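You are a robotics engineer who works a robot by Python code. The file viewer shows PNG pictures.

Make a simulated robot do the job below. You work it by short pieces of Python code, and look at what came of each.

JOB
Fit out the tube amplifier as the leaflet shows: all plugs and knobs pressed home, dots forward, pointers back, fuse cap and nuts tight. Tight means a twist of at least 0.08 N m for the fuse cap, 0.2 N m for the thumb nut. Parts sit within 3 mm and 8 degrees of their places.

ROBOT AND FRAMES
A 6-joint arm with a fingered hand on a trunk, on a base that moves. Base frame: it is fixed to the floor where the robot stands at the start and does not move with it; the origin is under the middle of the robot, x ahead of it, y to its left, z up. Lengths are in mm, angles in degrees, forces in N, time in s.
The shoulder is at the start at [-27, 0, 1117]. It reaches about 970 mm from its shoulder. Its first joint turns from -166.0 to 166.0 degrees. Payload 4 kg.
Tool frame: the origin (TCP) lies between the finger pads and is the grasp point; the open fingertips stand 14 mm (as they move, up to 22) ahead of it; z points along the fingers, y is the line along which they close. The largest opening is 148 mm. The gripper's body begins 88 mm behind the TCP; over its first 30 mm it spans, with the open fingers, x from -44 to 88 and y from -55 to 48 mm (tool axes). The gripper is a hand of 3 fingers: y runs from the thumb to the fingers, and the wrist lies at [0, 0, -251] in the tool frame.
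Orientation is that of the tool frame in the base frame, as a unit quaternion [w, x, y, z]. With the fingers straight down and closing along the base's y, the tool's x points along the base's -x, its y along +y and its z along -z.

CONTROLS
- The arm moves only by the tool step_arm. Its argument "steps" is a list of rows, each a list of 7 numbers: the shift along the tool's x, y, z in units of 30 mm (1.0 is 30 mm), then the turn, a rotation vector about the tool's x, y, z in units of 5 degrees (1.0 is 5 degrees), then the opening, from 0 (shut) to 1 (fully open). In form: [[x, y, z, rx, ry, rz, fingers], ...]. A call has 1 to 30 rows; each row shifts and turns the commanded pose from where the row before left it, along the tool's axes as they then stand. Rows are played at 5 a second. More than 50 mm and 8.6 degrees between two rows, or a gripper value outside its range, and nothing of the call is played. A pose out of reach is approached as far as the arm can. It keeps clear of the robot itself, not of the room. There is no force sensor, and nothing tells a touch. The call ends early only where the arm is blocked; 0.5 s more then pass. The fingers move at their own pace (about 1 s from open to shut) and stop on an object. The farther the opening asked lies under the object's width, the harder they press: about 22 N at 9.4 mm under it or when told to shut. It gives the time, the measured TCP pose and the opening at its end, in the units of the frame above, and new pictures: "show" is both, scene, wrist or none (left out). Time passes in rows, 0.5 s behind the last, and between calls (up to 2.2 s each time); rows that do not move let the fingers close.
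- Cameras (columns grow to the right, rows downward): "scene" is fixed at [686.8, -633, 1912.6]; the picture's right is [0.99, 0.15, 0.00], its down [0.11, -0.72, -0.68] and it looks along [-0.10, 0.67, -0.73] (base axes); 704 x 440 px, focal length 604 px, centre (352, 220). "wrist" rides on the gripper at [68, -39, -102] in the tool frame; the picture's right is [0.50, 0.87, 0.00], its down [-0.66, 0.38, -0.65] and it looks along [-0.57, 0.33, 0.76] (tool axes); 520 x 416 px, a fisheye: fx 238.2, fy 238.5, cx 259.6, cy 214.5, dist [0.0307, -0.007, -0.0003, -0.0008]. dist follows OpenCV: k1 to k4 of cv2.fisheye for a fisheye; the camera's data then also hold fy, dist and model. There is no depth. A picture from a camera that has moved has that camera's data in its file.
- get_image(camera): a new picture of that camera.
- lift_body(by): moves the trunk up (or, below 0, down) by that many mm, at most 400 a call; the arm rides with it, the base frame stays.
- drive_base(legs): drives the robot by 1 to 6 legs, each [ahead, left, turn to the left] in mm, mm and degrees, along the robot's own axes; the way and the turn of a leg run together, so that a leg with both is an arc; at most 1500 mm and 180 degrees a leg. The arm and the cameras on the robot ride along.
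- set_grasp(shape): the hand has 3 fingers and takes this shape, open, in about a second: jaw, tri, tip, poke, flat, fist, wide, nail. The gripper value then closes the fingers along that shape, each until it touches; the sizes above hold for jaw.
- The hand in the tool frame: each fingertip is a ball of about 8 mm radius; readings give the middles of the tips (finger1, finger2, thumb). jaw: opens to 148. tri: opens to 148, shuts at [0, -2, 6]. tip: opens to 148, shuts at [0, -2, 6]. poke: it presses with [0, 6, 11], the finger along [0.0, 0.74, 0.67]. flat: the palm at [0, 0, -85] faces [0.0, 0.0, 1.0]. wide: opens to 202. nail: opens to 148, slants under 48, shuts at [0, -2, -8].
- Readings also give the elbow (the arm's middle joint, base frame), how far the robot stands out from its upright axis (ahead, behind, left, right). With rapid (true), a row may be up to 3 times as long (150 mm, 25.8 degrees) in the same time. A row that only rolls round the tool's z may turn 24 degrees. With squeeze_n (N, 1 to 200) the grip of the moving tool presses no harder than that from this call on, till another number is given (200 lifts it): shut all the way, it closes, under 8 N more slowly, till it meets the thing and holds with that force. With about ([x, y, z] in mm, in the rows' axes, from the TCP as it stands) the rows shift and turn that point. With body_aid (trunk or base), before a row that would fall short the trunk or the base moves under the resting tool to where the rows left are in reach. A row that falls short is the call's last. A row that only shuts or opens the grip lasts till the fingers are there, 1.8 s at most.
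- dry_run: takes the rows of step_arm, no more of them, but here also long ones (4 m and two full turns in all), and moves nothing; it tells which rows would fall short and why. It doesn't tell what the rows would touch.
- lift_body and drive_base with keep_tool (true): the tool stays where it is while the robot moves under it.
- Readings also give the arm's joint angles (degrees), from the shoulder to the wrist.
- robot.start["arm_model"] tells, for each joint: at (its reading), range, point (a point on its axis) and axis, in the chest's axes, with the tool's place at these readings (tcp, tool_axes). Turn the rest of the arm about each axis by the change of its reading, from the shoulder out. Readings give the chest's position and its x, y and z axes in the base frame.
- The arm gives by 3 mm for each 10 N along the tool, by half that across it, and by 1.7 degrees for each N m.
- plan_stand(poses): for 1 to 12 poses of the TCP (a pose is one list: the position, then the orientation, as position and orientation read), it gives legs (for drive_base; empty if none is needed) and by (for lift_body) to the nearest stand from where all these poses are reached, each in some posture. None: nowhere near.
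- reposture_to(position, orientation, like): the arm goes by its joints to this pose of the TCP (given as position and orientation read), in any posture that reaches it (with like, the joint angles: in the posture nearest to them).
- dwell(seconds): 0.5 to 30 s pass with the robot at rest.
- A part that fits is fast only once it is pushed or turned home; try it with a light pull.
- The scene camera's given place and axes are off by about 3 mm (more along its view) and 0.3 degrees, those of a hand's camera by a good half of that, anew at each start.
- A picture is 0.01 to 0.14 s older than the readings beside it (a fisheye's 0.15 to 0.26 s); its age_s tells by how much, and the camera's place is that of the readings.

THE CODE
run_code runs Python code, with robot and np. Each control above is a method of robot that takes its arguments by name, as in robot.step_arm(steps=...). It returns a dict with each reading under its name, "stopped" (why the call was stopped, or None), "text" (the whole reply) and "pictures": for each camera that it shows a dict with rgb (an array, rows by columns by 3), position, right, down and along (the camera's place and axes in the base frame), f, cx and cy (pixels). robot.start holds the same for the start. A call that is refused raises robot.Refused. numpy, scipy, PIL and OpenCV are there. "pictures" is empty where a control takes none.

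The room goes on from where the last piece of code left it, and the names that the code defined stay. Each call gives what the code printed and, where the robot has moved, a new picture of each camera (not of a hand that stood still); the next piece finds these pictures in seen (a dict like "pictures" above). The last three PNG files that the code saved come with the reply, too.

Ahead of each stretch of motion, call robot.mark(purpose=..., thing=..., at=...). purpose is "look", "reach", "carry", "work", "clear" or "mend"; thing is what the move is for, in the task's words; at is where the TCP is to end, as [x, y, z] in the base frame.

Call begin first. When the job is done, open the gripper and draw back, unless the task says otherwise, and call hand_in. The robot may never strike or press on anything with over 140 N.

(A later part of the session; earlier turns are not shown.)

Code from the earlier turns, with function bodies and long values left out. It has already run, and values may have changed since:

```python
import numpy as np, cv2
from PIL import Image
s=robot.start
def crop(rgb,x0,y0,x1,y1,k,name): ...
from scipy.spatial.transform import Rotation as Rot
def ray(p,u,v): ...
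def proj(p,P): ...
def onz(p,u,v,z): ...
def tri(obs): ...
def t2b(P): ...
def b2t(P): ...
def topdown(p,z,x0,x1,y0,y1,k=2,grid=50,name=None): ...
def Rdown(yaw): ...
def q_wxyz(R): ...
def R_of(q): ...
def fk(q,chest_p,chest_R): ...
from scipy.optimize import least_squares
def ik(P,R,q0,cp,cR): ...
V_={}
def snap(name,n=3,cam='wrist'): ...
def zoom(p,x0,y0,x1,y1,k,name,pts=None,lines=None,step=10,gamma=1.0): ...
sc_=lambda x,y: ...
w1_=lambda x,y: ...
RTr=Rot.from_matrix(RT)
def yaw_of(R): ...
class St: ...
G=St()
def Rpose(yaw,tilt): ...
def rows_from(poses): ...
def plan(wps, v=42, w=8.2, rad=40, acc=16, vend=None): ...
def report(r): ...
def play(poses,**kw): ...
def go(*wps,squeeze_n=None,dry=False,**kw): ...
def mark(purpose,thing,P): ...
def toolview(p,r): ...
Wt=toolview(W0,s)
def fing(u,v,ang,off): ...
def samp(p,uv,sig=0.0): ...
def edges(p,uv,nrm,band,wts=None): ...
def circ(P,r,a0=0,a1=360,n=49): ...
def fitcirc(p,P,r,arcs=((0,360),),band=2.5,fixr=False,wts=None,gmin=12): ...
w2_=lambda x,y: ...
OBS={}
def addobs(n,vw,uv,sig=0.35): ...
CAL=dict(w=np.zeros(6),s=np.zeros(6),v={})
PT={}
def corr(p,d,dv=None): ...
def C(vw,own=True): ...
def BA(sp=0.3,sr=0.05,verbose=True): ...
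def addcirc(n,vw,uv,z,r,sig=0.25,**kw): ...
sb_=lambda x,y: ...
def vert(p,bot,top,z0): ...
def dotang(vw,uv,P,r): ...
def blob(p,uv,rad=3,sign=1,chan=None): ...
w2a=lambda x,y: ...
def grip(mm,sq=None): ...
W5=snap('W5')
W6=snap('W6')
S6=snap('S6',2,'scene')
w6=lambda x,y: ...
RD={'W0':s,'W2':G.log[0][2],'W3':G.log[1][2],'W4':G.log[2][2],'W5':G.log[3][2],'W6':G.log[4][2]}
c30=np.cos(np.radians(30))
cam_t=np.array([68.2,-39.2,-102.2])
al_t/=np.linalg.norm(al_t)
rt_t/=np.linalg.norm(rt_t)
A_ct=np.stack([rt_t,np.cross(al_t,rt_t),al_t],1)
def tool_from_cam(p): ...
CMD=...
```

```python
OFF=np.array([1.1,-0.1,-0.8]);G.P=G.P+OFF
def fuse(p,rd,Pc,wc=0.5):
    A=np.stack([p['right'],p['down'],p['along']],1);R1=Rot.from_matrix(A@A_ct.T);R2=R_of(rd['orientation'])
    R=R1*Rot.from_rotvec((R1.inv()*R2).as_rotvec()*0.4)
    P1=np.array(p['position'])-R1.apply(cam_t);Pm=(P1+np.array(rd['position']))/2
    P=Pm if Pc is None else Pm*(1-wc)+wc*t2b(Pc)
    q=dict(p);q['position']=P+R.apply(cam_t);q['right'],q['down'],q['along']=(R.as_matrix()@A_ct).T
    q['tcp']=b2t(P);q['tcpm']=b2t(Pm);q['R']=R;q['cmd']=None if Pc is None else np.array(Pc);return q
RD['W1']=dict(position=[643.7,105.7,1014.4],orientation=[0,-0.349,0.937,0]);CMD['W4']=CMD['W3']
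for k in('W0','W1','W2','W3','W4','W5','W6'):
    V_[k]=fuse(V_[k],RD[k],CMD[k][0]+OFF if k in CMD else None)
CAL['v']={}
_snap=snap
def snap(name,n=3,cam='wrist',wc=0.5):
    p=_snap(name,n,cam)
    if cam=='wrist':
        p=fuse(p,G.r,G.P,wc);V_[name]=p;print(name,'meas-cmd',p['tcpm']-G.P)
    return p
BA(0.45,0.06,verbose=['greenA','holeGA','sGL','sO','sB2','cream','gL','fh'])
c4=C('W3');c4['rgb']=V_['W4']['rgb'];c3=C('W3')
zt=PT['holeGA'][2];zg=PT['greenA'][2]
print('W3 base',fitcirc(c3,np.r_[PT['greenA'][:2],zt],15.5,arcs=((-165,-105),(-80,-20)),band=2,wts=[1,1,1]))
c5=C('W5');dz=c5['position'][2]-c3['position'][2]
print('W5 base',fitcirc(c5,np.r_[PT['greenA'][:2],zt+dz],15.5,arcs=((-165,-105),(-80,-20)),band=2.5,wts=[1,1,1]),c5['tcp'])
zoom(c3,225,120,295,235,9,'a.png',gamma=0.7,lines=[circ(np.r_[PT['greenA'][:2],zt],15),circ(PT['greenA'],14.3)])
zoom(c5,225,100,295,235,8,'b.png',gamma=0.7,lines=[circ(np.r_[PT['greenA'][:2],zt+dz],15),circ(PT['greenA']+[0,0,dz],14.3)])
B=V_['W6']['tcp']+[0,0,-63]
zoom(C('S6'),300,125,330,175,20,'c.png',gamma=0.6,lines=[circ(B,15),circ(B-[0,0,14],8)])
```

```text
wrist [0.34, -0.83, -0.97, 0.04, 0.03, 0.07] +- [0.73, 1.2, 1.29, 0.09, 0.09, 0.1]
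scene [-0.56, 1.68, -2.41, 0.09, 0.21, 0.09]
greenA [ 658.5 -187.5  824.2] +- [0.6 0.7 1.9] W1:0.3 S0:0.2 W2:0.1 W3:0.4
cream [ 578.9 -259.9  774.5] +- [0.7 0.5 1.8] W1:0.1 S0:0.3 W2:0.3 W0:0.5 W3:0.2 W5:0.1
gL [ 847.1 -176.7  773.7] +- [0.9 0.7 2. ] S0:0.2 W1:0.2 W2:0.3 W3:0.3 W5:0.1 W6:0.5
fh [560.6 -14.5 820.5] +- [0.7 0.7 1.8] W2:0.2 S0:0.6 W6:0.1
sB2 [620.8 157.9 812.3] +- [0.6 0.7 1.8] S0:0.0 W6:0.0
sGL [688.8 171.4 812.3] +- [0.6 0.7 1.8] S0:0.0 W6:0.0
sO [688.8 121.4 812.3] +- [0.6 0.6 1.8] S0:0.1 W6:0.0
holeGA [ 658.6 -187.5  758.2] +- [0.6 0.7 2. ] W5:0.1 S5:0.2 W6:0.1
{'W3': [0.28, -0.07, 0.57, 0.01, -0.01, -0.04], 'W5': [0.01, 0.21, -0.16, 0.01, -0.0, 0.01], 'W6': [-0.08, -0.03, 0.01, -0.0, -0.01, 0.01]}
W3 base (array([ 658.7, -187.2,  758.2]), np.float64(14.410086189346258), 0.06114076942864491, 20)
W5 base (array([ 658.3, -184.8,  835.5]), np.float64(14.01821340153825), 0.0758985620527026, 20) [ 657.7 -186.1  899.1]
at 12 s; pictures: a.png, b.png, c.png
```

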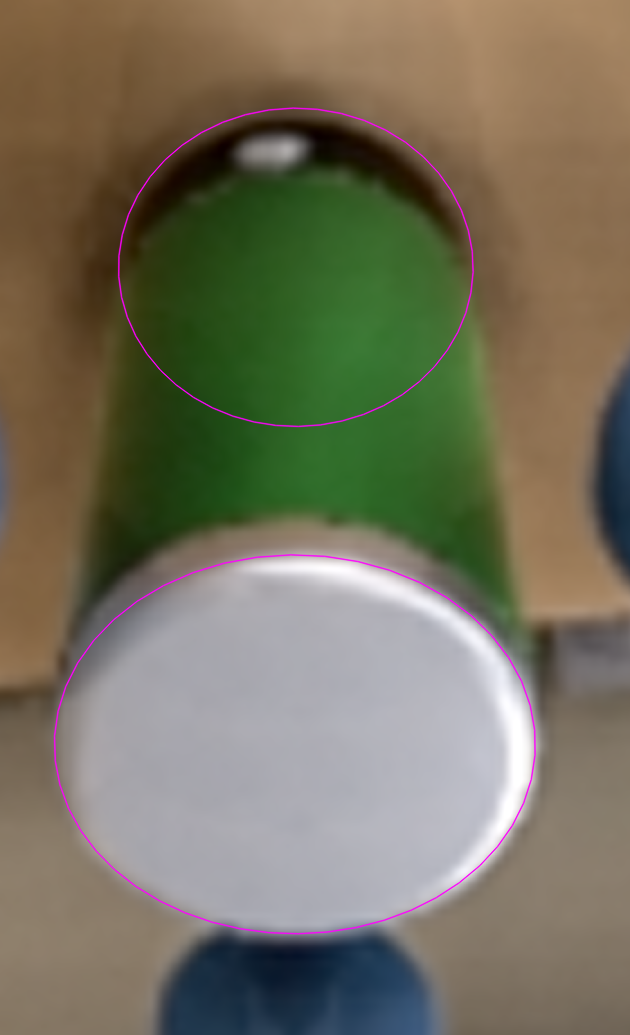

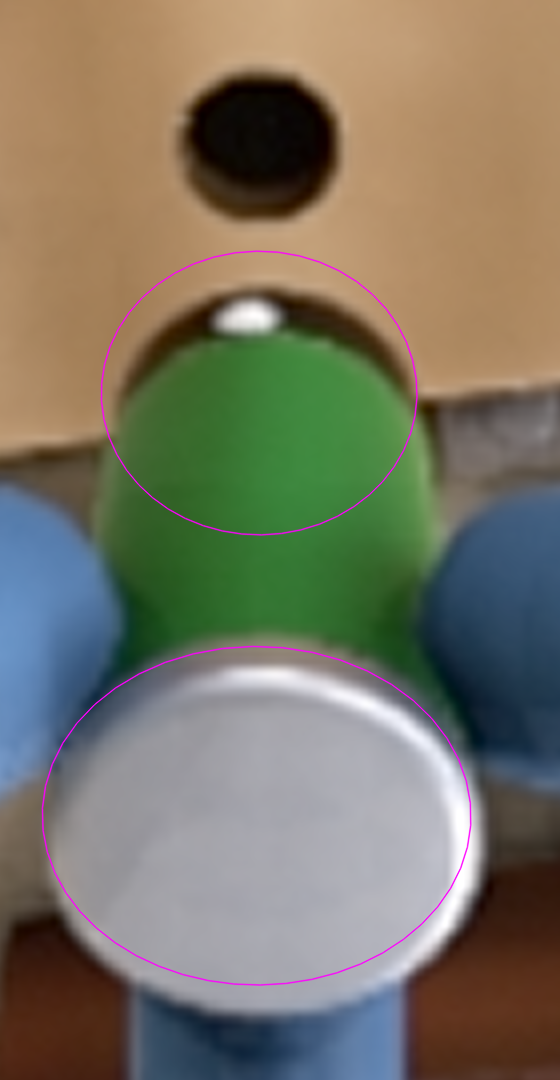

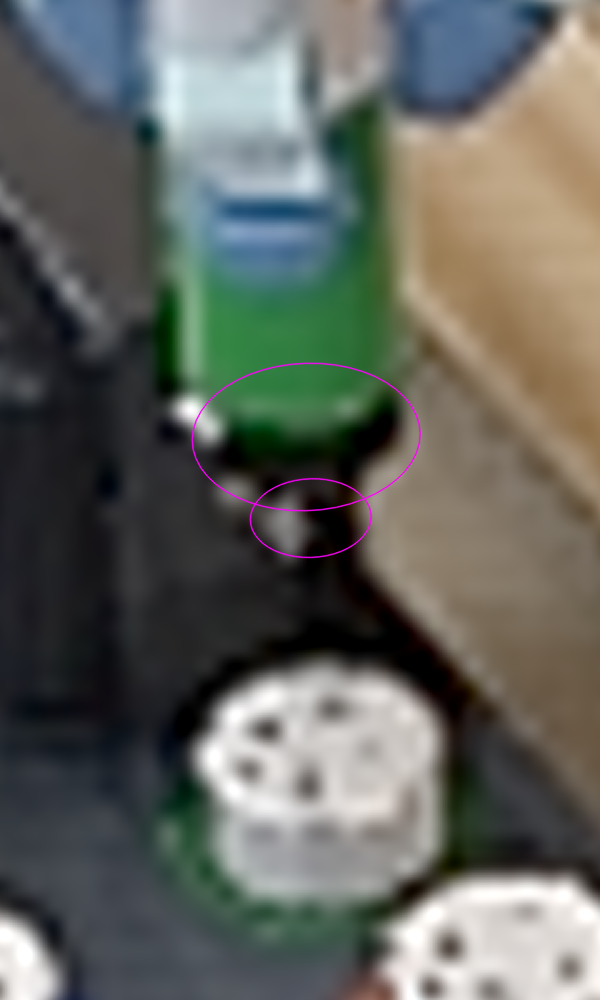

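```python
R0=Rdown(0)
def HV(vw):
    p=dict(V_[vw]);p['position']=R0.apply(cam_t);p['right'],p['down'],p['along']=(R0.as_matrix()@A_ct).T
    return corr(p,CAL['w'])
def Rh(vw):  # hand frame -> table frame, with the view's correction
    R=V_[vw]['R'];d=CAL['v'].get(vw,np.zeros(6));R=Rot.from_rotvec(np.radians(d[3:]))*R
    M=RTr.inv()*R*R0.inv()*RTr
    return M,b2t(C(vw)['position'])-M.apply(b2t(HV(vw)['position']))
def h2t(vw,P): M,o=Rh(vw);return o+M.apply(P)
def t2h(vw,P): M,o=Rh(vw);return M.inv().apply(np.asarray(P)-o)
def dot_h(h,uv,B,r,rad=4.5):
    b=blob(h,uv,rad,1);o,d=ray(h,*b);o=b2t(o);d=b2t(d);q=(o-np.r_[B[:2],0])[:2];a=d[:2]@d[:2];bb=q@d[:2];c=q@q-r*r
    t=(-bb-np.sqrt(max(bb*bb-a*c,0)))/a;X=o+t*d;return float(np.degrees(np.arctan2(X[1]-B[1],X[0]-B[0]))%360),X[2]-B[2],b
zb=t2h('W3',PT['holeGA'])[2];ztp=t2h('W3',PT['greenA'])[2];print(zb,ztp)
ARC=((105,165),(195,255))
for vw in('W3','W4','W5','W6'):
    h=HV(vw);B,_,e,n=fitcirc(h,[0.5,0,zb],14.4,arcs=ARC,band=2.5,fixr=True,wts=[1,1,1]);T,rr,e2,n2=fitcirc(h,[0,0,ztp],14.3,band=2.5)
    print(vw,np.round(B,2).tolist(),e,n,np.round(T,2).tolist(),round(rr,2),dot_h(h,(255.7,138),B,14.8))
def pose_for(Bh,axis,dot,target,head):
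    # tool pose that stands the part upright, its bottom at target, its dot (hand heading dot) at table heading head
    a=np.array(axis,float);a/=np.linalg.norm(a);yaw=head-dot
    Rz=Rot.from_euler('z',yaw,degrees=True);tilt=np.cross(Rz.apply(a),[0,0,1])
    return dict(P=np.array(target)-(Rot.from_rotvec(tilt)*Rz).apply(Bh),yaw=yaw,tilt=tilt)
```

```text
-63.46175996883137 2.554414339264372
W3 [-0.7, -0.86, -63.46] 0.08592541135257308 20 [-0.66, -0.33, 2.55] 14.23 (184.93958477546823, np.float64(8.087151292481195), array([255.8, 136.8]))
W4 [-0.08, -0.68, -63.46] 0.06475807232949121 20 [0.53, -0.34, 2.55] 14.39 (184.89102208035035, np.float64(8.87254130806167), array([256., 138.]))
W5 [1.72, -0.29, -63.46] 0.07194158795873869 20 [1.01, -0.34, 2.55] 14.7 (185.7991253801648, np.float64(7.554054873048301), array([256.3, 139.7]))
W6 [1.29, 0.73, -63.46] 0.19701181376713528 14 [1.0, -0.21, 2.55] 14.6 (191.36730261921514, np.float64(6.083351715834198), array([255.8, 138.6]))
at 12 s; pictures: none, as the robot has not moved
```

```python
IH=dict(B=np.array([1.5,-0.4,-63.3]),ax=[-0.6,-0.3,66],dot=185.5)
wp=pose_for(IH['B'],IH['ax'],IH['dot'],PT['sGL']+[0,0,21],179.8);print(wp)
mark('carry','green capacitor',wp['P'])
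go(dict(wp,P=wp['P']+[0,0,15],rad=10),dict(P=wp['P'],v=15))
W7=snap('W7');S7=snap('S7',3,'scene')
SOCK=['sB1','sB2','sR1','sR2','sGL','sO','sGR','sYL','sYR']
def see_sockets(vw,names):
    for n in names:
        if n not in PT: PT[n]=b2t(onz(C(list(OBS[n])[0]),*list(OBS[n].values())[0][:2],PT['sO'][2]))
        addcirc(n,vw,None,0,16,0.25,band=3,wts=[-1,-1,-1],gmin=60)
see_sockets('W7',['sB1','sB2','sR1','sR2','sO','sGR'])
BA(0.45,0.06,verbose=SOCK)
c=C('W7');h=HV('W7')
zoom(c,215,95,305,175,13,'a.png',gamma=0.7,lines=[circ(PT['sGL'],16),circ(PT['sGL']+[0,0,21],14.4)])
zoom(C('S7'),300,130,335,180,20,'b.png',gamma=0.6,lines=[circ(PT['sGL'],16),circ(PT['sGL']+[0,0,21],14.4)])
```

```text
{'P': array([688. , 172.2, 896.6]), 'yaw': -5.699999999999989, 'tilt': array([-0.,  0.,  0.])}
t 13.5 cmd [688.  172.2 896.6] -5.7 | meas [689.1 173.2 895.6] -5.37 tilt [-0.13, 0.39] | err [ 1.1  1.  -1. ] w 25.0 J [-31.3, 41.4, 0.0, 81.1, -5.2, 51.2, -20.6] 
W7 meas-cmd [ 0.8  1.  -0.2]
sB1 W7 [620.7 222.9 812.3] r 15.75 e 0.18 n 60
sB2 W7 [620.6 157.6 812.3] r 15.85 e 0.09 n 60
sR1 W7 [620.4  86.4 812.3] r 15.83 e 0.10 n 60
sR2 W7 [619.9  21.2 812.3] r 15.79 e 0.12 n 60
sO W7 [687.7 121.5 812.3] r 15.86 e 0.11 n 60
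sGR W7 [687.4  72.2 812.3] r 15.90 e 0.09 n 60
wrist [0.88, -0.93, -1.04, 0.07, -0.04, 0.01] +- [0.71, 1.19, 1.29, 0.09, 0.08, 0.09]
scene [-1.02, 1.39, -2.06, 0.06, 0.22, 0.05]
sYL [556.3 174.4 811.5] +- [0.8 1.1 1.8] S0:0.1 W0:0.3 W2:0.1
sYR [556.   70.  811.5] +- [0.6 0.6 1.8] S0:0.1 W0:0.2 W2:0.3 W6:0.0
sB1 [620.7 223.9 811.5] +- [0.6 0.8 1.8] S0:0.0 W6:0.4 W7:0.2
sB2 [620.6 157.9 811.5] +- [0.5 0.6 1.8] S0:0.0 W6:0.0 W7:0.0
sR1 [620.4  85.8 811.5] +- [0.5 0.6 1.8] S0:0.1 W6:0.1 W7:0.1
sR2 [620.   19.8 811.5] +- [0.5 0.7 1.8] S0:0.1 W6:0.2 W7:0.2
sGL [688.6 171.5 811.5] +- [0.6 0.6 1.8] S0:0.0 W6:0.0
sO [688.4 121.4 811.5] +- [0.5 0.6 1.8] S0:0.1 W6:0.1 W7:0.1
sGR [688.2  71.6 811.5] +- [0.5 0.6 1.8] W6:0.1 W7:0.1
{'W5': [-0.01, 0.19, -0.2, 0.01, 0.0, 0.01], 'W6': [-0.03, -0.17, -0.68, -0.01, -0.0, 0.0], 'W7': [-0.07, 0.2, 0.88, -0.0, -0.02, 0.01]}
at 13 s; pictures: scene, wrist, a.png, b.png
```

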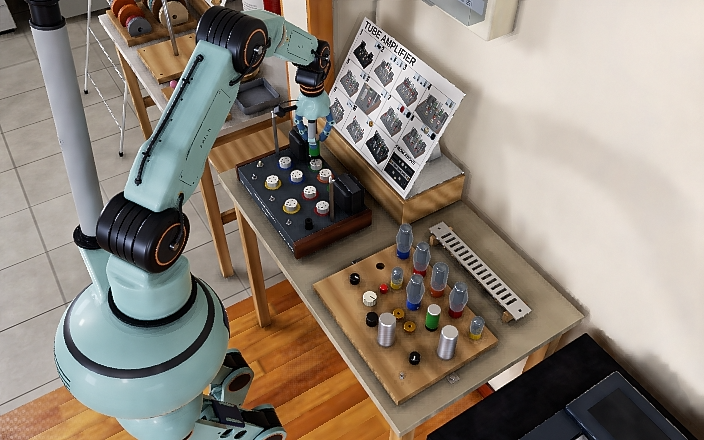

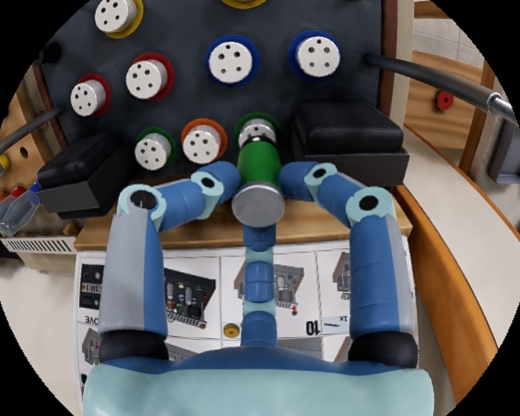

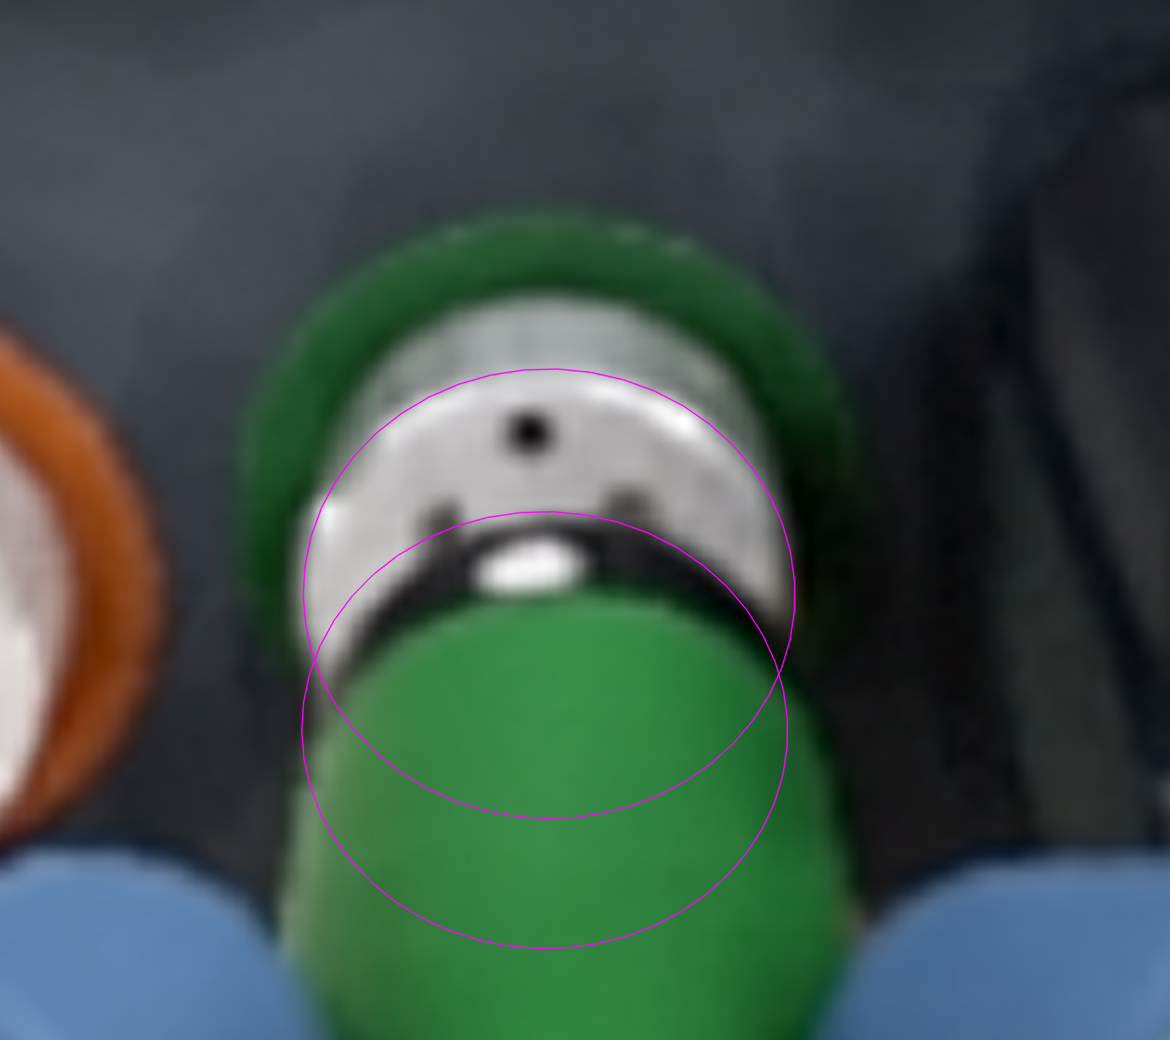

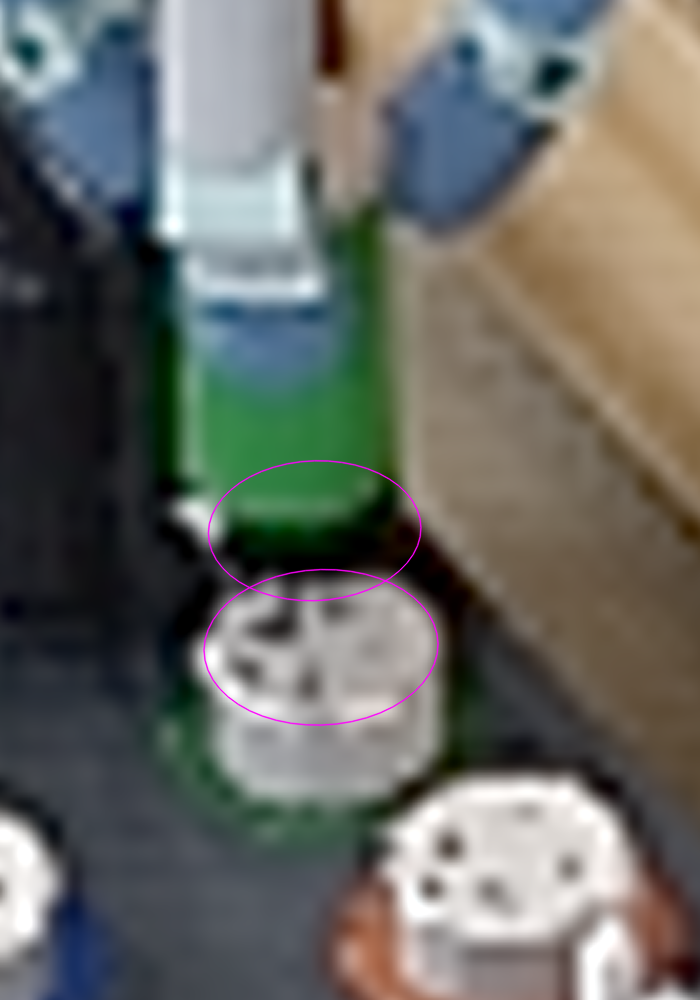

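```python
W7b=snap('W7b');print(np.abs(W7b['rgb']-W7['rgb']).mean(),seen['wrist']['position'],W7b['position'],W7['position'])
for uv in [(255.8,128.2),(231.5,48),(318,41)]: print(blob(W7,uv,3,-1),blob(W7b,uv,3,-1))
import copy
def holes(vw,n,zs=None):
    c=C(vw);out={}
    for k,dx,dy in [('m',-11.8,0),('fl',-5.3,5.7),('fr',-5.3,-5.7),('bl',5.9,5.7),('br',5.9,-5.7)]:
        uv=proj(c,t2b(PT[n]+[dx,dy,0]));sc=np.linalg.norm(proj(c,t2b(PT[n]+[dx,dy+1,0]))-uv)
        b=blob(c,uv,max(2.6,3.1*sc),-1);out[k]=b
    return out
for vw in('W6','W7'):
    for n in('sB1','sB2','sR1','sR2','sO','sGR'):
        H_=holes(vw,n);print(vw,n,[np.round(b2t(onz(C(vw),*b,PT[n][2]))[:2]-PT[n][:2],1).tolist() for b in H_.values()])
for n in('sB1','sB2','sR1','sR2','sO','sGR'):
    print(n,b2t(tri([(corr(V_[v],CAL['w']),*OBS[n][v][:2]) for v in('W6','W7')])[0]))
for vs,n in [(('W2','W6'),'sYR'),(('W2','W6'),'fh'),(('W2','W3'),'cream'),(('W3','W5'),'cream'),(('W1','W3'),'cream'),(('W1','W2'),'greenA'),(('W3','W5'),'bkAp'),(('W1','W3'),'bkAp'),(('W5','W6'),'holeGA')]:
    X,e=tri([(corr(V_[v],CAL['w']),*OBS[n][v][:2]) for v in vs]);print(n,vs,b2t(X),e,PT[n])
```

```text
W7b meas-cmd [ 0.8  1.  -0.2]
4.000323081032216 [ 342.6  537.5 1000.3] [342.8 536.9 999.4] [342.8 536.9 999.4]
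[255.8 128.4] [255.8 128.3]
[227.6  46.5] [227.6  46.5]
[318.6  41.2] [318.6  41.2]
W6 sB1 [[-11.9, 0.5], [-5.2, 6.5], [-5.5, -5.5], [6.1, 6.4], [5.9, -5.4]]
W6 sB2 [[-12.1, -0.0], [-5.7, 5.8], [-5.7, -5.7], [5.6, 5.9], [5.8, -5.9]]
W6 sR1 [[-12.1, -0.5], [-5.6, 5.3], [-5.6, -6.4], [6.0, 5.4], [5.8, -6.4]]
W6 sR2 [[-11.9, -0.8], [-5.4, 5.1], [-5.4, -6.6], [6.1, 4.9], [6.0, -6.7]]
W6 sO [[-11.7, -0.1], [-5.2, 5.7], [-5.2, -5.9], [6.4, 5.7], [6.4, -6.0]]
W6 sGR [[-11.6, -0.6], [-5.0, 5.2], [-5.3, -6.6], [6.3, 5.1], [6.3, -6.4]]
W7 sB1 [[-11.7, 0.1], [-5.3, 5.8], [-5.3, -6.1], [6.1, 5.8], [6.1, -5.9]]
W7 sB2 [[-12.0, -0.2], [-5.5, 5.8], [-5.5, -5.9], [5.9, 5.5], [5.8, -6.1]]
W7 sR1 [[-12.0, -0.4], [-5.5, 5.4], [-5.5, -6.2], [5.9, 5.2], [5.8, -6.4]]
W7 sR2 [[-11.9, -0.6], [-5.4, 5.3], [-5.5, -6.4], [6.1, 5.2], [5.9, -6.5]]
W7 sO [[-11.8, -0.2], [-5.2, 5.4], [-5.3, -6.1], [6.0, 5.3], [6.0, -6.2]]
W7 sGR [[-11.8, -0.6], [-5.4, 5.3], [-5.3, -6.3], [6.1, 5.2], [6.1, -6.4]]
sB1 [618.9 217.8 837.2]
sB2 [620.4 158.1 814.4]
sR1 [620.6  84.7 808.6]
sR2 [620.3  16.4 806.6]
sO [689.2 120.9 809.3]
sGR [689.5  70.  808.2]
sYR ('W2', 'W6') [556.3  70.3 812.6] [0.0, 0.0] [556.   70.  811.5]
fh ('W2', 'W6') [560.5 -14.5 820.5] [0.2, 0.2] [560.2 -14.6 820. ]
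cream ('W2', 'W3') [ 578.7 -259.9  774.4] [0.0, 0.0] [ 578.7 -260.1  774.4]
cream ('W3', 'W5') [ 577.9 -260.   772.5] [0.2, 0.2] [ 578.7 -260.1  774.4]
cream ('W1', 'W3') [ 578.7 -260.2  774. ] [0.3, 0.3] [ 578.7 -260.1  774.4]
greenA ('W1', 'W2') [ 659.1 -186.4  821.3] [0.4, 0.4] [ 658.1 -187.6  824. ]
bkAp ('W3', 'W5') [ 582.2 -198.   776.3] [0.1, 0.1] [ 582.3 -197.9  776.3]
bkAp ('W1', 'W3') [ 582.1 -197.8  775.9] [0.0, 0.0] [ 582.3 -197.9  776.3]
holeGA ('W5', 'W6') [ 658.4 -187.8  758.3] [0.2, 0.2] [ 658.4 -187.6  757.8]
at 13 s; pictures: none, as the robot has not moved
```

```python
for wv,sv,g in [('W5','S5',(340+443/10,190+562/10)),('W6','S6',(300+198/20,125+420/20)),('W7','S7',(300+196/20,130+515/20))]:
    bs=blob(V_[sv],g,2.0,1);bw=blob(V_[wv],(256,138.8),4.5,1)
    X,e=tri([(C(wv),*bw),(C(sv),*bs)]);print(wv,bs,bw,b2t(X),e,'hand',t2h(wv,b2t(X)))
print('W3 dot in hand',t2h('W3',PT['gAd']))
bs=blob(V_['S7'],(300+246/20,130+668/20),1.3,-1);print(bs,b2t(tri([(C('W7'),255.8,128.3),(C('S7'),*bs)])[0])-PT['sGL'])
np.set_printoptions(linewidth=200)
g=V_['S7']['rgb'];gg=(g[...,1]-(g[...,0]+g[...,2])/2)
print(np.arange(305,324));print(gg[146:160,305:324].round().astype(int))
for dz in(21,30,40,50): print(dz,proj(C('S7'),t2b(PT['sGL']+[0,0,dz])))
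g=V_['S0']['rgb'];gg=(g[...,1]-(g[...,0]+g[...,2])/2)
print(np.arange(372,391));print(gg[254:268,372:391].round().astype(int))
for dz in(0,10,20,30,40): print(dz,proj(C('S0'),t2b(PT['holeGA']+[0,0,dz])))
Image.fromarray(np.hstack([zoom(HV(v),220,125,295,235,6,None,gamma=0.7) for v in('W3','W5','W7')])).save('a.png')
Image.fromarray(V_['S7']['rgb'][135:175,300:330].astype(np.uint8)).resize((750,1000),Image.NEAREST).save('b.png')
```

```text
W5 [384.4 246.4] [256.3 139.7] [ 657.2 -200.5  845.2] [0.4, 0.4] hand [-14.5  -1.7 -53.7]
W6 [309.8 145.7] [255.8 138.6] [664.7 155.9 892.6] [0.4, 0.4] hand [-16.4  -1.8 -51.2]
W7 [310.1 155.8] [255.7 138.6] [672.7 172.4 842.3] [0.8, 0.8] hand [-15.2  -1.8 -55.3]
W3 dot in hand [-15.8  -1.9 -54.9]
[312.4 163.6] [-11.8  -0.    0.9]
[305 306 307 308 309 310 311 312 313 314 315 316 317 318 319 320 321 322 323]
[[ 0  0  5  8 18  9  0 -3 -3 -3  0  8 20 26 20  9  2  1  1]
 [ 0  1  5 10 26 18  6 -1 -3 -2  3 14 27 30 22  9  2  1  0]
 [-1  1  6 14 35 34 22 12  8  9 16 27 36 35 24 10  3  1  1]
 [ 0  1  7 15 42 49 44 35 29 30 37 43 45 39 26 11  3  1  2]
 [ 0  1  6 14 44 57 58 54 50 50 52 52 49 41 28 12  3  2  1]
 [-1  1  6 13 43 59 64 62 59 58 57 54 50 42 27 12  2  1  1]
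 [ 0  0  4 12 41 58 64 63 61 59 58 54 49 40 26 11  3  1  2]
 [ 0 -1  3  9 34 52 62 63 61 60 57 53 47 37 22  9  2  2  2]
 [-1 -1  1  0 21 38 52 58 58 57 54 49 40 29  9  5  2  2  2]
 [-1 -1  0  2  8 20 34 42 46 45 42 35 27  6  2  2  2  1  1]
 [ 0  0  0  0  1  6 13 12 23 20 21 10  4  2  1 -3  1  1  1]
 [ 0  0 -1  0  0  0  0  4  4  3  4  3  0  0 -1 -1 -2  0  1]
 [ 0 -1 -1  0  0 -1 -1  0  0  0  0  0  0 -1 -1  0 -1 -2  1]
 [-1 -1 -1 -1  0  0 -1 -1 -1 -1 -1  0 -1 -1 -1 -1  0 -1 -1]]
21 [315.7 156.5]
30 [315.6 154. ]
40 [315.4 151.2]
50 [315.3 148.3]
[372 373 374 375 376 377 378 379 380 381 382 383 384 385 386 387 388 389 390]
[[ 1  6 26 58 75 73 62 53 46 41 37 35 35 32 23 10  2  0  0]
 [ 1  7 28 60 80 83 78 73 67 62 56 50 44 36 24  9  1  0  0]
 [ 1  8 30 62 81 84 82 78 74 69 62 54 46 36 23  9  1  0  0]
 [ 1  8 31 62 81 84 82 78 75 70 63 54 45 35 22  8  1  0  0]
 [ 1  8 31 61 80 83 81 77 73 68 62 53 44 34 21  8  1  0  0]
 [ 1  8 30 61 79 82 80 76 72 67 60 52 43 33 19  7  1  0  0]
 [ 1  8 31 61 78 81 78 75 70 65 58 50 42 31 18  6  1  0  0]
 [ 1 10 33 62 77 80 77 73 69 64 57 49 41 30 17  5  0  0 -1]
 [ 1 10 34 61 75 77 74 70 66 61 55 47 38 27 14  4  0 -1 -1]
 [ 1  9 30 57 71 74 71 68 63 58 52 45 35 24 11  3  0 -1 -1]
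 [ 1  6 23 48 64 70 68 65 60 56 49 41 31 19  8  1 -1 -1 -1]
 [ 0  2 13 33 51 61 63 60 56 51 44 35 24 13  4  0 -1 -1 -1]
 [ 0  1  5  1 31 43 48 49 47 42 33 24 14  0  1  0 -1 -1 -1]
 [ 0  0  1 -4  0 15 27 30 30 26 18 10  4 -4  0  0  0 -1 -1]]
0 [380.2 266. ]
10 [380.4 263.4]
20 [380.5 260.8]
30 [380.7 258.2]
40 [380.8 255.5]
at 13 s; pictures: a.png, b.png
```

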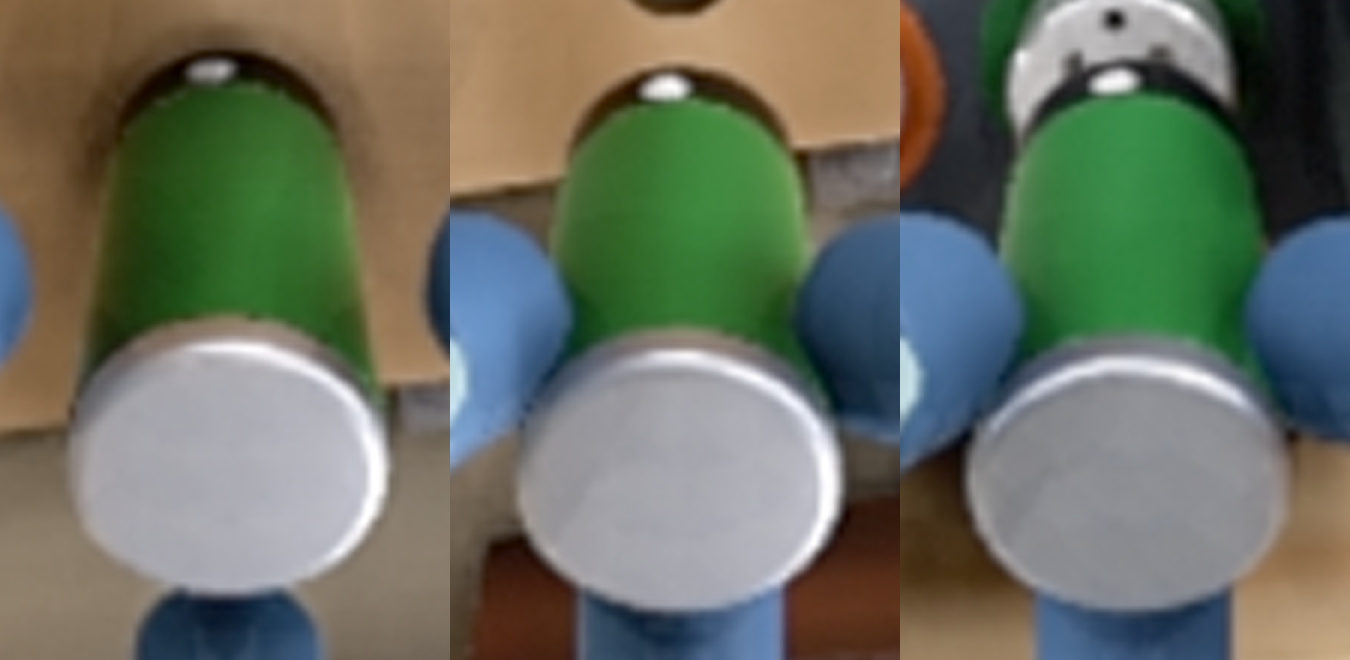

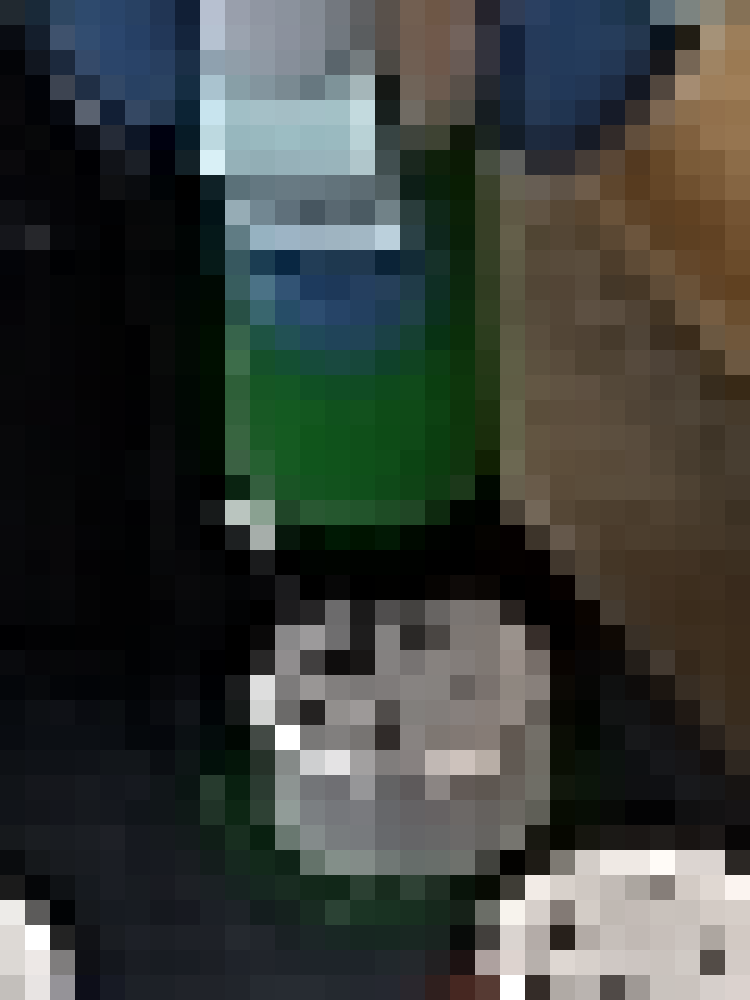

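```python
def amp_obs(vw,names,keys=('m','fl','fr','bl','br')):
    for n in names:
        for k,b in holes(vw,n).items():
            if k in keys: addobs(n+k,vw,b,0.2)
h=HV('W7');zb=-61.6
B,rr,e,n=fitcirc(h,[0.5,0,zb],14.4,arcs=((125,165),(200,250)),band=2.5,fixr=True,wts=[1,1,1]);print(B,e,n)
Bt=h2t('W7',B);print('bottom-socket',Bt-PT['sGL'],'mark',b2t(onz(C('W7'),255.8,128.3,PT['sO'][2]))-PT['sGL'],'dot',dot_h(h,(255.7,138.6),B,14.8))
d=PT['sGL']-Bt;d[2]=0
mark('work','green capacitor',G.P+d-[0,0,24])
P0=G.P+d
go(dict(P=P0-[0,0,4],v=5,rad=1),dict(P=P0-[0,0,14],v=5))
W8=snap('W8');print(G.r['fingertips'])
def pnp(vw,names,show=True,keys=('m','fl','fr','bl','br'),sp=0.7):
    CAL['v'].pop(vw,None);LAY={'m':(-11.85,0),'fl':(-5.45,5.85),'fr':(-5.45,-5.85),'bl':(5.95,5.8),'br':(5.95,-5.8)}
    Pw=[];U=[]
    for it in range(2):
        Pw=[];U=[]
        for n in names:
            for k,b in holes(vw,n).items():
                if k in keys: Pw.append(SK[n]+[*LAY[k],0]);U.append(b)
        Pw=t2b(np.array(Pw));U=np.array(U)
        f=lambda x:np.r_[((proj(corr(V_[vw],CAL['w'],x),Pw)-U)/0.25).ravel(),x/[sp,sp,sp*2,.1,.1,.1]]
        o=least_squares(f,np.zeros(6),loss='soft_l1');CAL['v'][vw]=o.x
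    print('pnp',vw,b2t(o.x[:3]),np.round(o.x[3:],2).tolist(),'med px %.2f'%(np.median(np.abs(o.fun))*.25),'hand',Rh(vw)[1],'-cmd',Rh(vw)[1]-G.P)
SK={n:PT[n].copy() for n in SOCK}
for n in SOCK:
    if n in('sB1','sB2','sR1','sR2','sO','sGR'):
        Hs=np.array([[b2t(onz(C(vw),*b,PT[n][2])) for k,b in holes(vw,n).items() if k!='m'] for vw in('W6','W7')]);SK[n]=Hs.mean((0,1))-[0.25,0,0]
print(SK)
pnp('W7',['sB1','sB2','sR1','sR2','sO','sGR']);pnp('W8',['sB1','sB2','sR1','sR2','sO','sGR'])
Image.fromarray(np.hstack([zoom(HV(v),220,105,295,235,8,None,gamma=0.7) for v in('W7','W8')])).save('a.png')
```

```text
[ -0.2   0.2 -61.6] 0.10828737791170176 16
bottom-socket [-0.7  1.4 24.3] mark [-11.7  -0.   -0. ] dot (187.6849336387191, np.float64(7.6120967451705965), array([255.7, 138.6]))
t 14.5 cmd [688.7 170.8 882.6] -5.7 | meas [690.1 171.5 884. ] -5.37 tilt [-0.06, 0.48] | err [1.4 0.7 1.4] w 26.6 J [-31.0, 42.5, 0.0, 81.4, -5.2, 49.8, -20.7] 
W8 meas-cmd [0.9 0.4 1.6]
[[16.7, 10.9, 5.1], [-16.1, 9.0, 5.4], [0.2, -19.9, 5.3]]
{'sB1': array([620.8, 224.1, 811.5]), 'sB2': array([620.4, 157.8, 811.5]), 'sR1': array([620.3,  85.3, 811.5]), 'sR2': array([620. ,  19.1, 811.5]), 'sGL': array([688.6, 171.5, 811.5]), 'sO': array([688.7, 121.1, 811.5]), 'sGR': array([688.5,  70.9, 811.5]), 'sYL': array([556.3, 174.4, 811.5]), 'sYR': array([556. ,  70. , 811.5])}
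pnp W7 [0.  0.3 1.3] [0.01, -0.0, 0.03] med px 0.06 hand [688.4 173.1 897.8] -cmd [-0.3  2.3 15.2]
pnp W8 [-0.  -0.1  2.3] [0.16, -0.04, 0.03] med px 0.08 hand [689.4 171.1 885.9] -cmd [0.7 0.3 3.3]
at 14 s; pictures: scene, wrist, a.png
```

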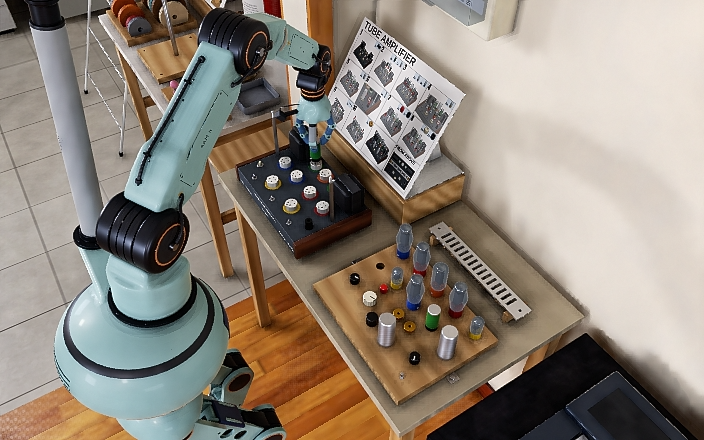

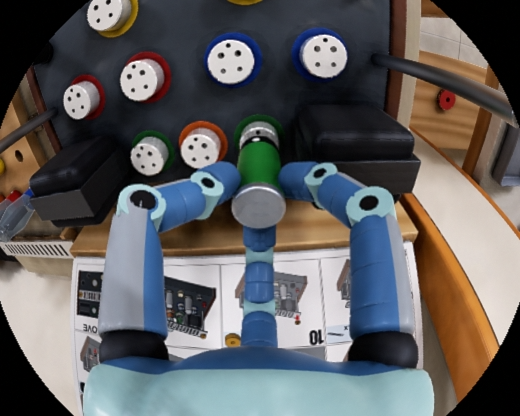

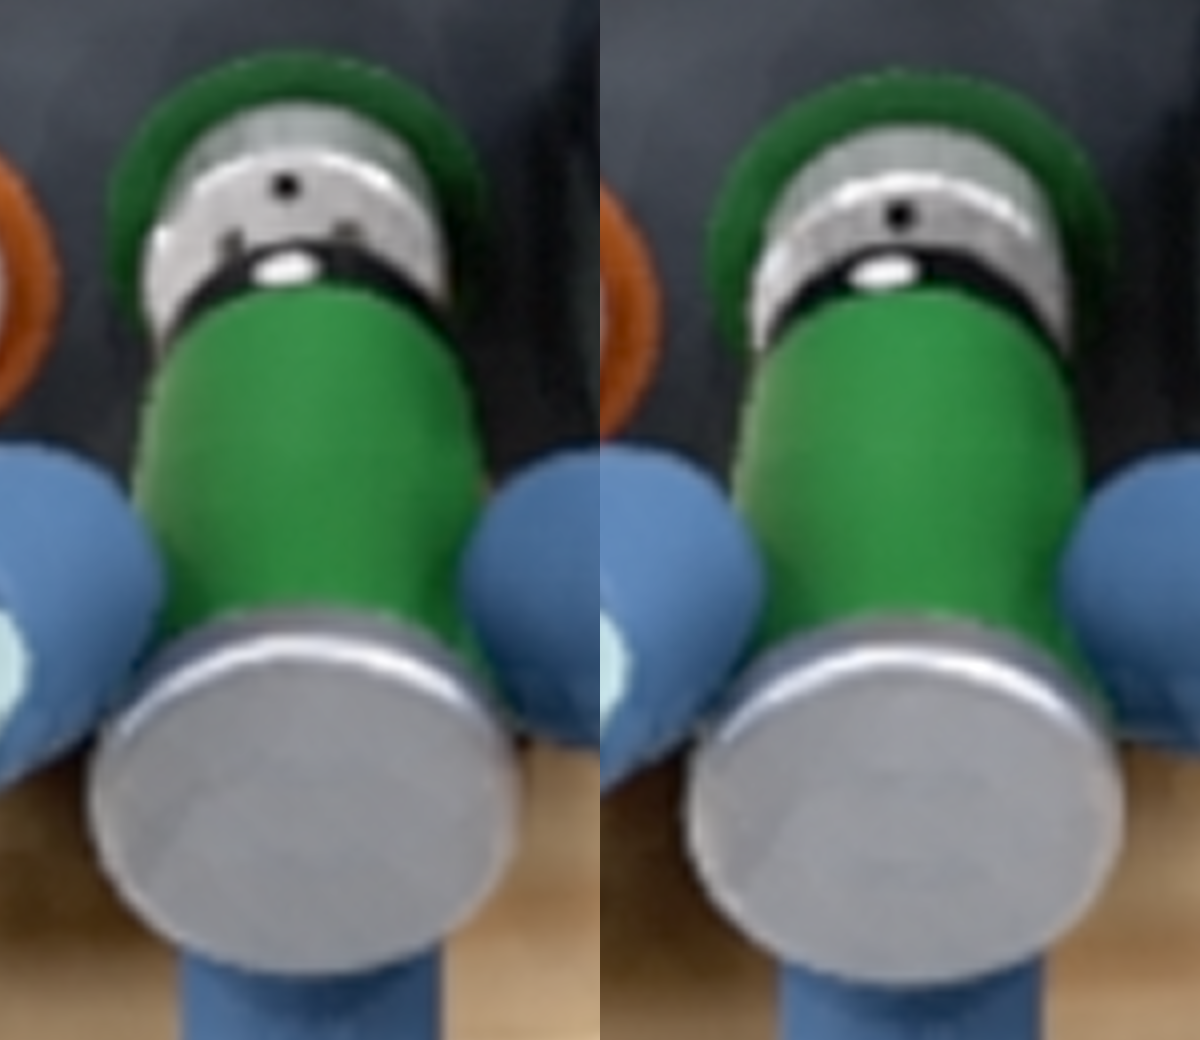

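```python
S8=snap('S8',3,'scene')
h=HV('W8')
for zb in(-61,-59):
    B,rr,e,n=fitcirc(h,[0.5,0,zb],14.4,arcs=((125,165),(200,250)),band=2.5,fixr=True,wts=[1,1,1]);print(B,e,n,'bottom-socket',h2t('W8',B)-PT['sGL'],'dot',dot_h(h,(255.7,138.6),B,14.8))
print(fitcirc(h,[0.5,0,-61],14.4,arcs=((125,165),(200,250)),band=2.5,wts=[1,1,1]))
print('mark',b2t(onz(C('W8'),*blob(W8,(257.4,131.8),2.6,-1),811.5))-PT['sGL'])
for vw in('W7','W8'): print(fitcirc(HV(vw),[0,0,4],14.3,band=2.5),h2t(vw,fitcirc(HV(vw),[0,0,4],14.3,band=2.5)[0])-PT['sGL'])
a=zoom(C('S8'),302,135,330,175,22,None,gamma=0.6,lines=[circ(PT['sGL'],16),circ(PT['sGL']+[0,0,13.4],14.4)])
b=np.array(Image.fromarray((255*(S8['rgb'][135:175,302:330]/255)**.6).astype(np.uint8)).resize((616,880),Image.NEAREST))
Image.fromarray(np.hstack([a,b])).save('a.png')
zoom(C('W8'),232,118,286,160,20,'b.png',gamma=0.7,lines=[circ(PT['sGL'],16),circ(PT['sGL']+[0,0,13.4],14.4)])
```

```text
[ -0.2   0.2 -61. ] 0.11961894043218665 16 bottom-socket [ 0.3 -0.3 13.4] dot (187.75810133986704, np.float64(7.9199351483102305), array([255.7, 139.1]))
[ -0.9   0.2 -59. ] 0.10369852748740149 16 bottom-socket [-0.4 -0.2 15.4] dot (187.68106029547752, np.float64(7.683586680065702), array([255.7, 139.1]))
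(array([ -0.4,   0.1, -61. ]), np.float64(14.260338737688182), 0.1207133130483069, 16)
mark [-11.5  -0.1  -0. ]
(array([-0.1,  0.2,  4. ]), np.float64(14.357279451129372), 0.1261026703609625, 60) [-0.2  1.8 90.3]
(array([0.7, 0.2, 4. ]), np.float64(14.532558780306339), 0.12050440211159377, 60) [ 1.6 -0.3 78.4]
at 14 s; pictures: a.png, b.png
```

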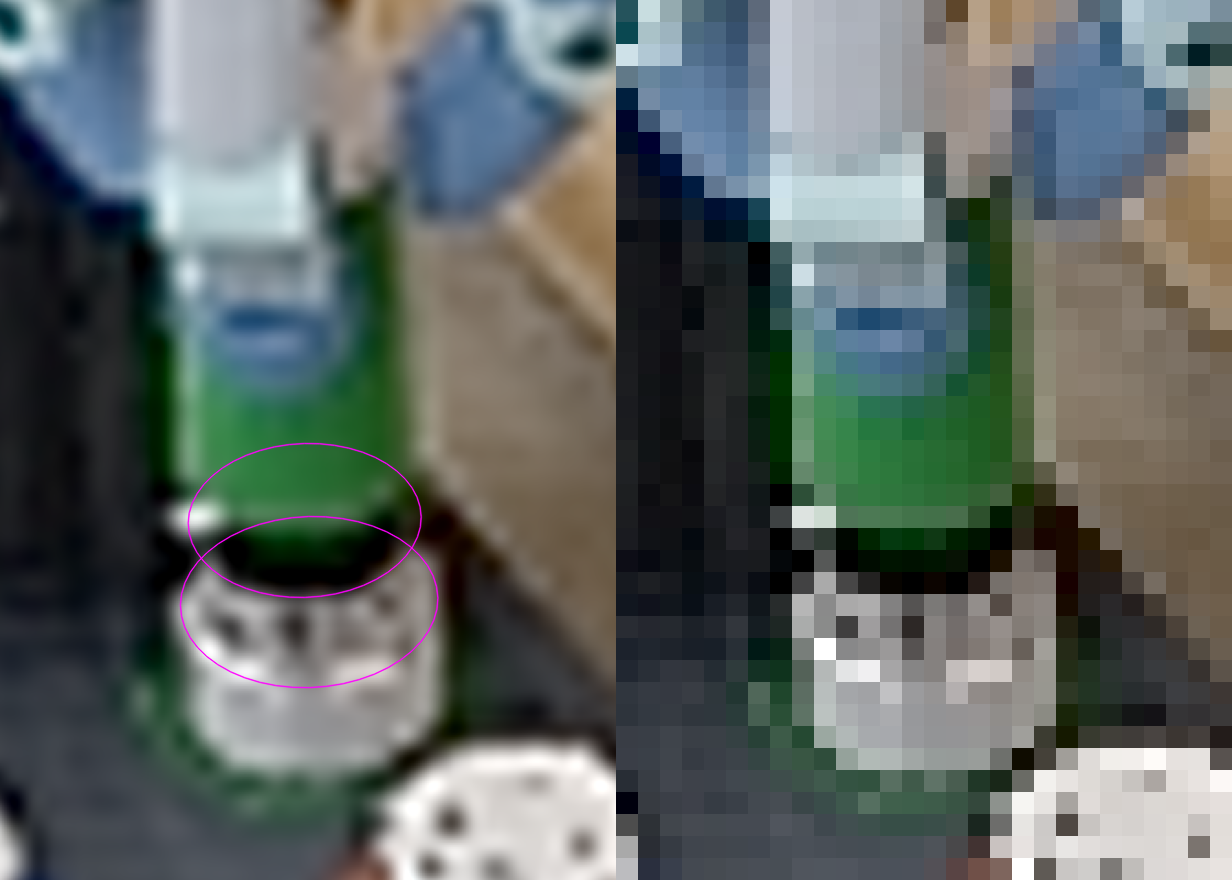

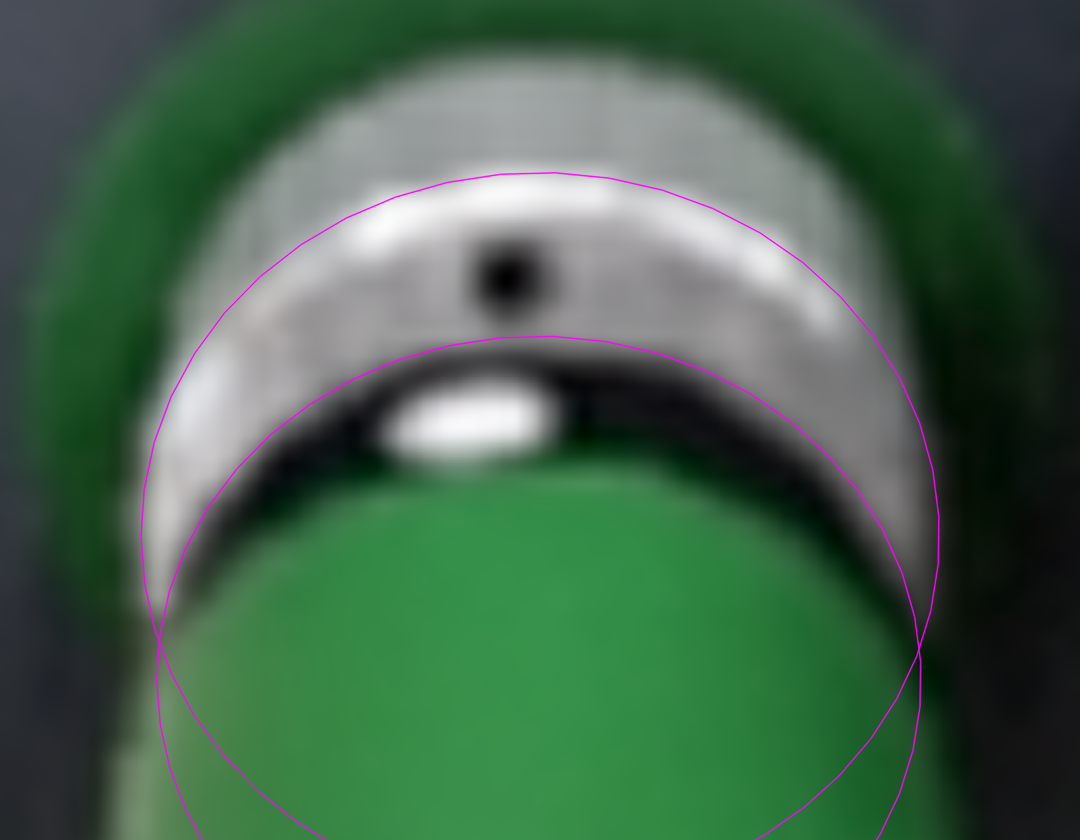

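```python
go(dict(yaw=G.yaw-2.5,z=G.P[2]-0.5,v=5,rad=1),dict(z=G.P[2]-5,v=4))
W9=snap('W9');pnp('W9',['sB1','sB2','sR1','sR2','sO','sGR'])
h=HV('W9');B,rr,e,n=fitcirc(h,[0,0,-61],14.4,arcs=((125,165),(200,250)),band=2.5,fixr=True,wts=[1,1,1]);print(B,e,n,'bottom-socket',h2t('W9',B)-PT['sGL'],'dot',dot_h(h,(255.7,138.6),B,14.8),fitcirc(h,[0,0,4],14.3,band=2.5))
Image.fromarray(np.hstack([zoom(HV(v),220,105,295,235,8,None,gamma=0.7) for v in('W8','W9')])).save('a.png')
```

```text
t 15.6 cmd [688.7 170.8 877.6] -8.2 | meas [688.2 172.  879.2] -8.24 tilt [-0.26, 0.22] | err [-0.5  1.2  1.6] w 27.0 J [-31.1, 42.8, 0.0, 81.5, -5.6, 49.2, -17.5] 
W9 meas-cmd [-0.1 -0.1  2.3]
pnp W9 [0.  0.6 1.5] [0.05, -0.01, 0.17] med px 0.07 hand [688.9 171.6 880.3] -cmd [0.1 0.8 2.7]
[  0.8   0.1 -61. ] 0.07679232440164158 16 bottom-socket [ 0.9 -0.1  7.8] dot (187.13797479221836, np.float64(7.537147002252084), array([255.9, 140.2])) (array([0.5, 0.5, 4. ]), np.float64(14.59284409213118), 0.13666529171341024, 60)
at 16 s; pictures: scene, wrist, a.png
```

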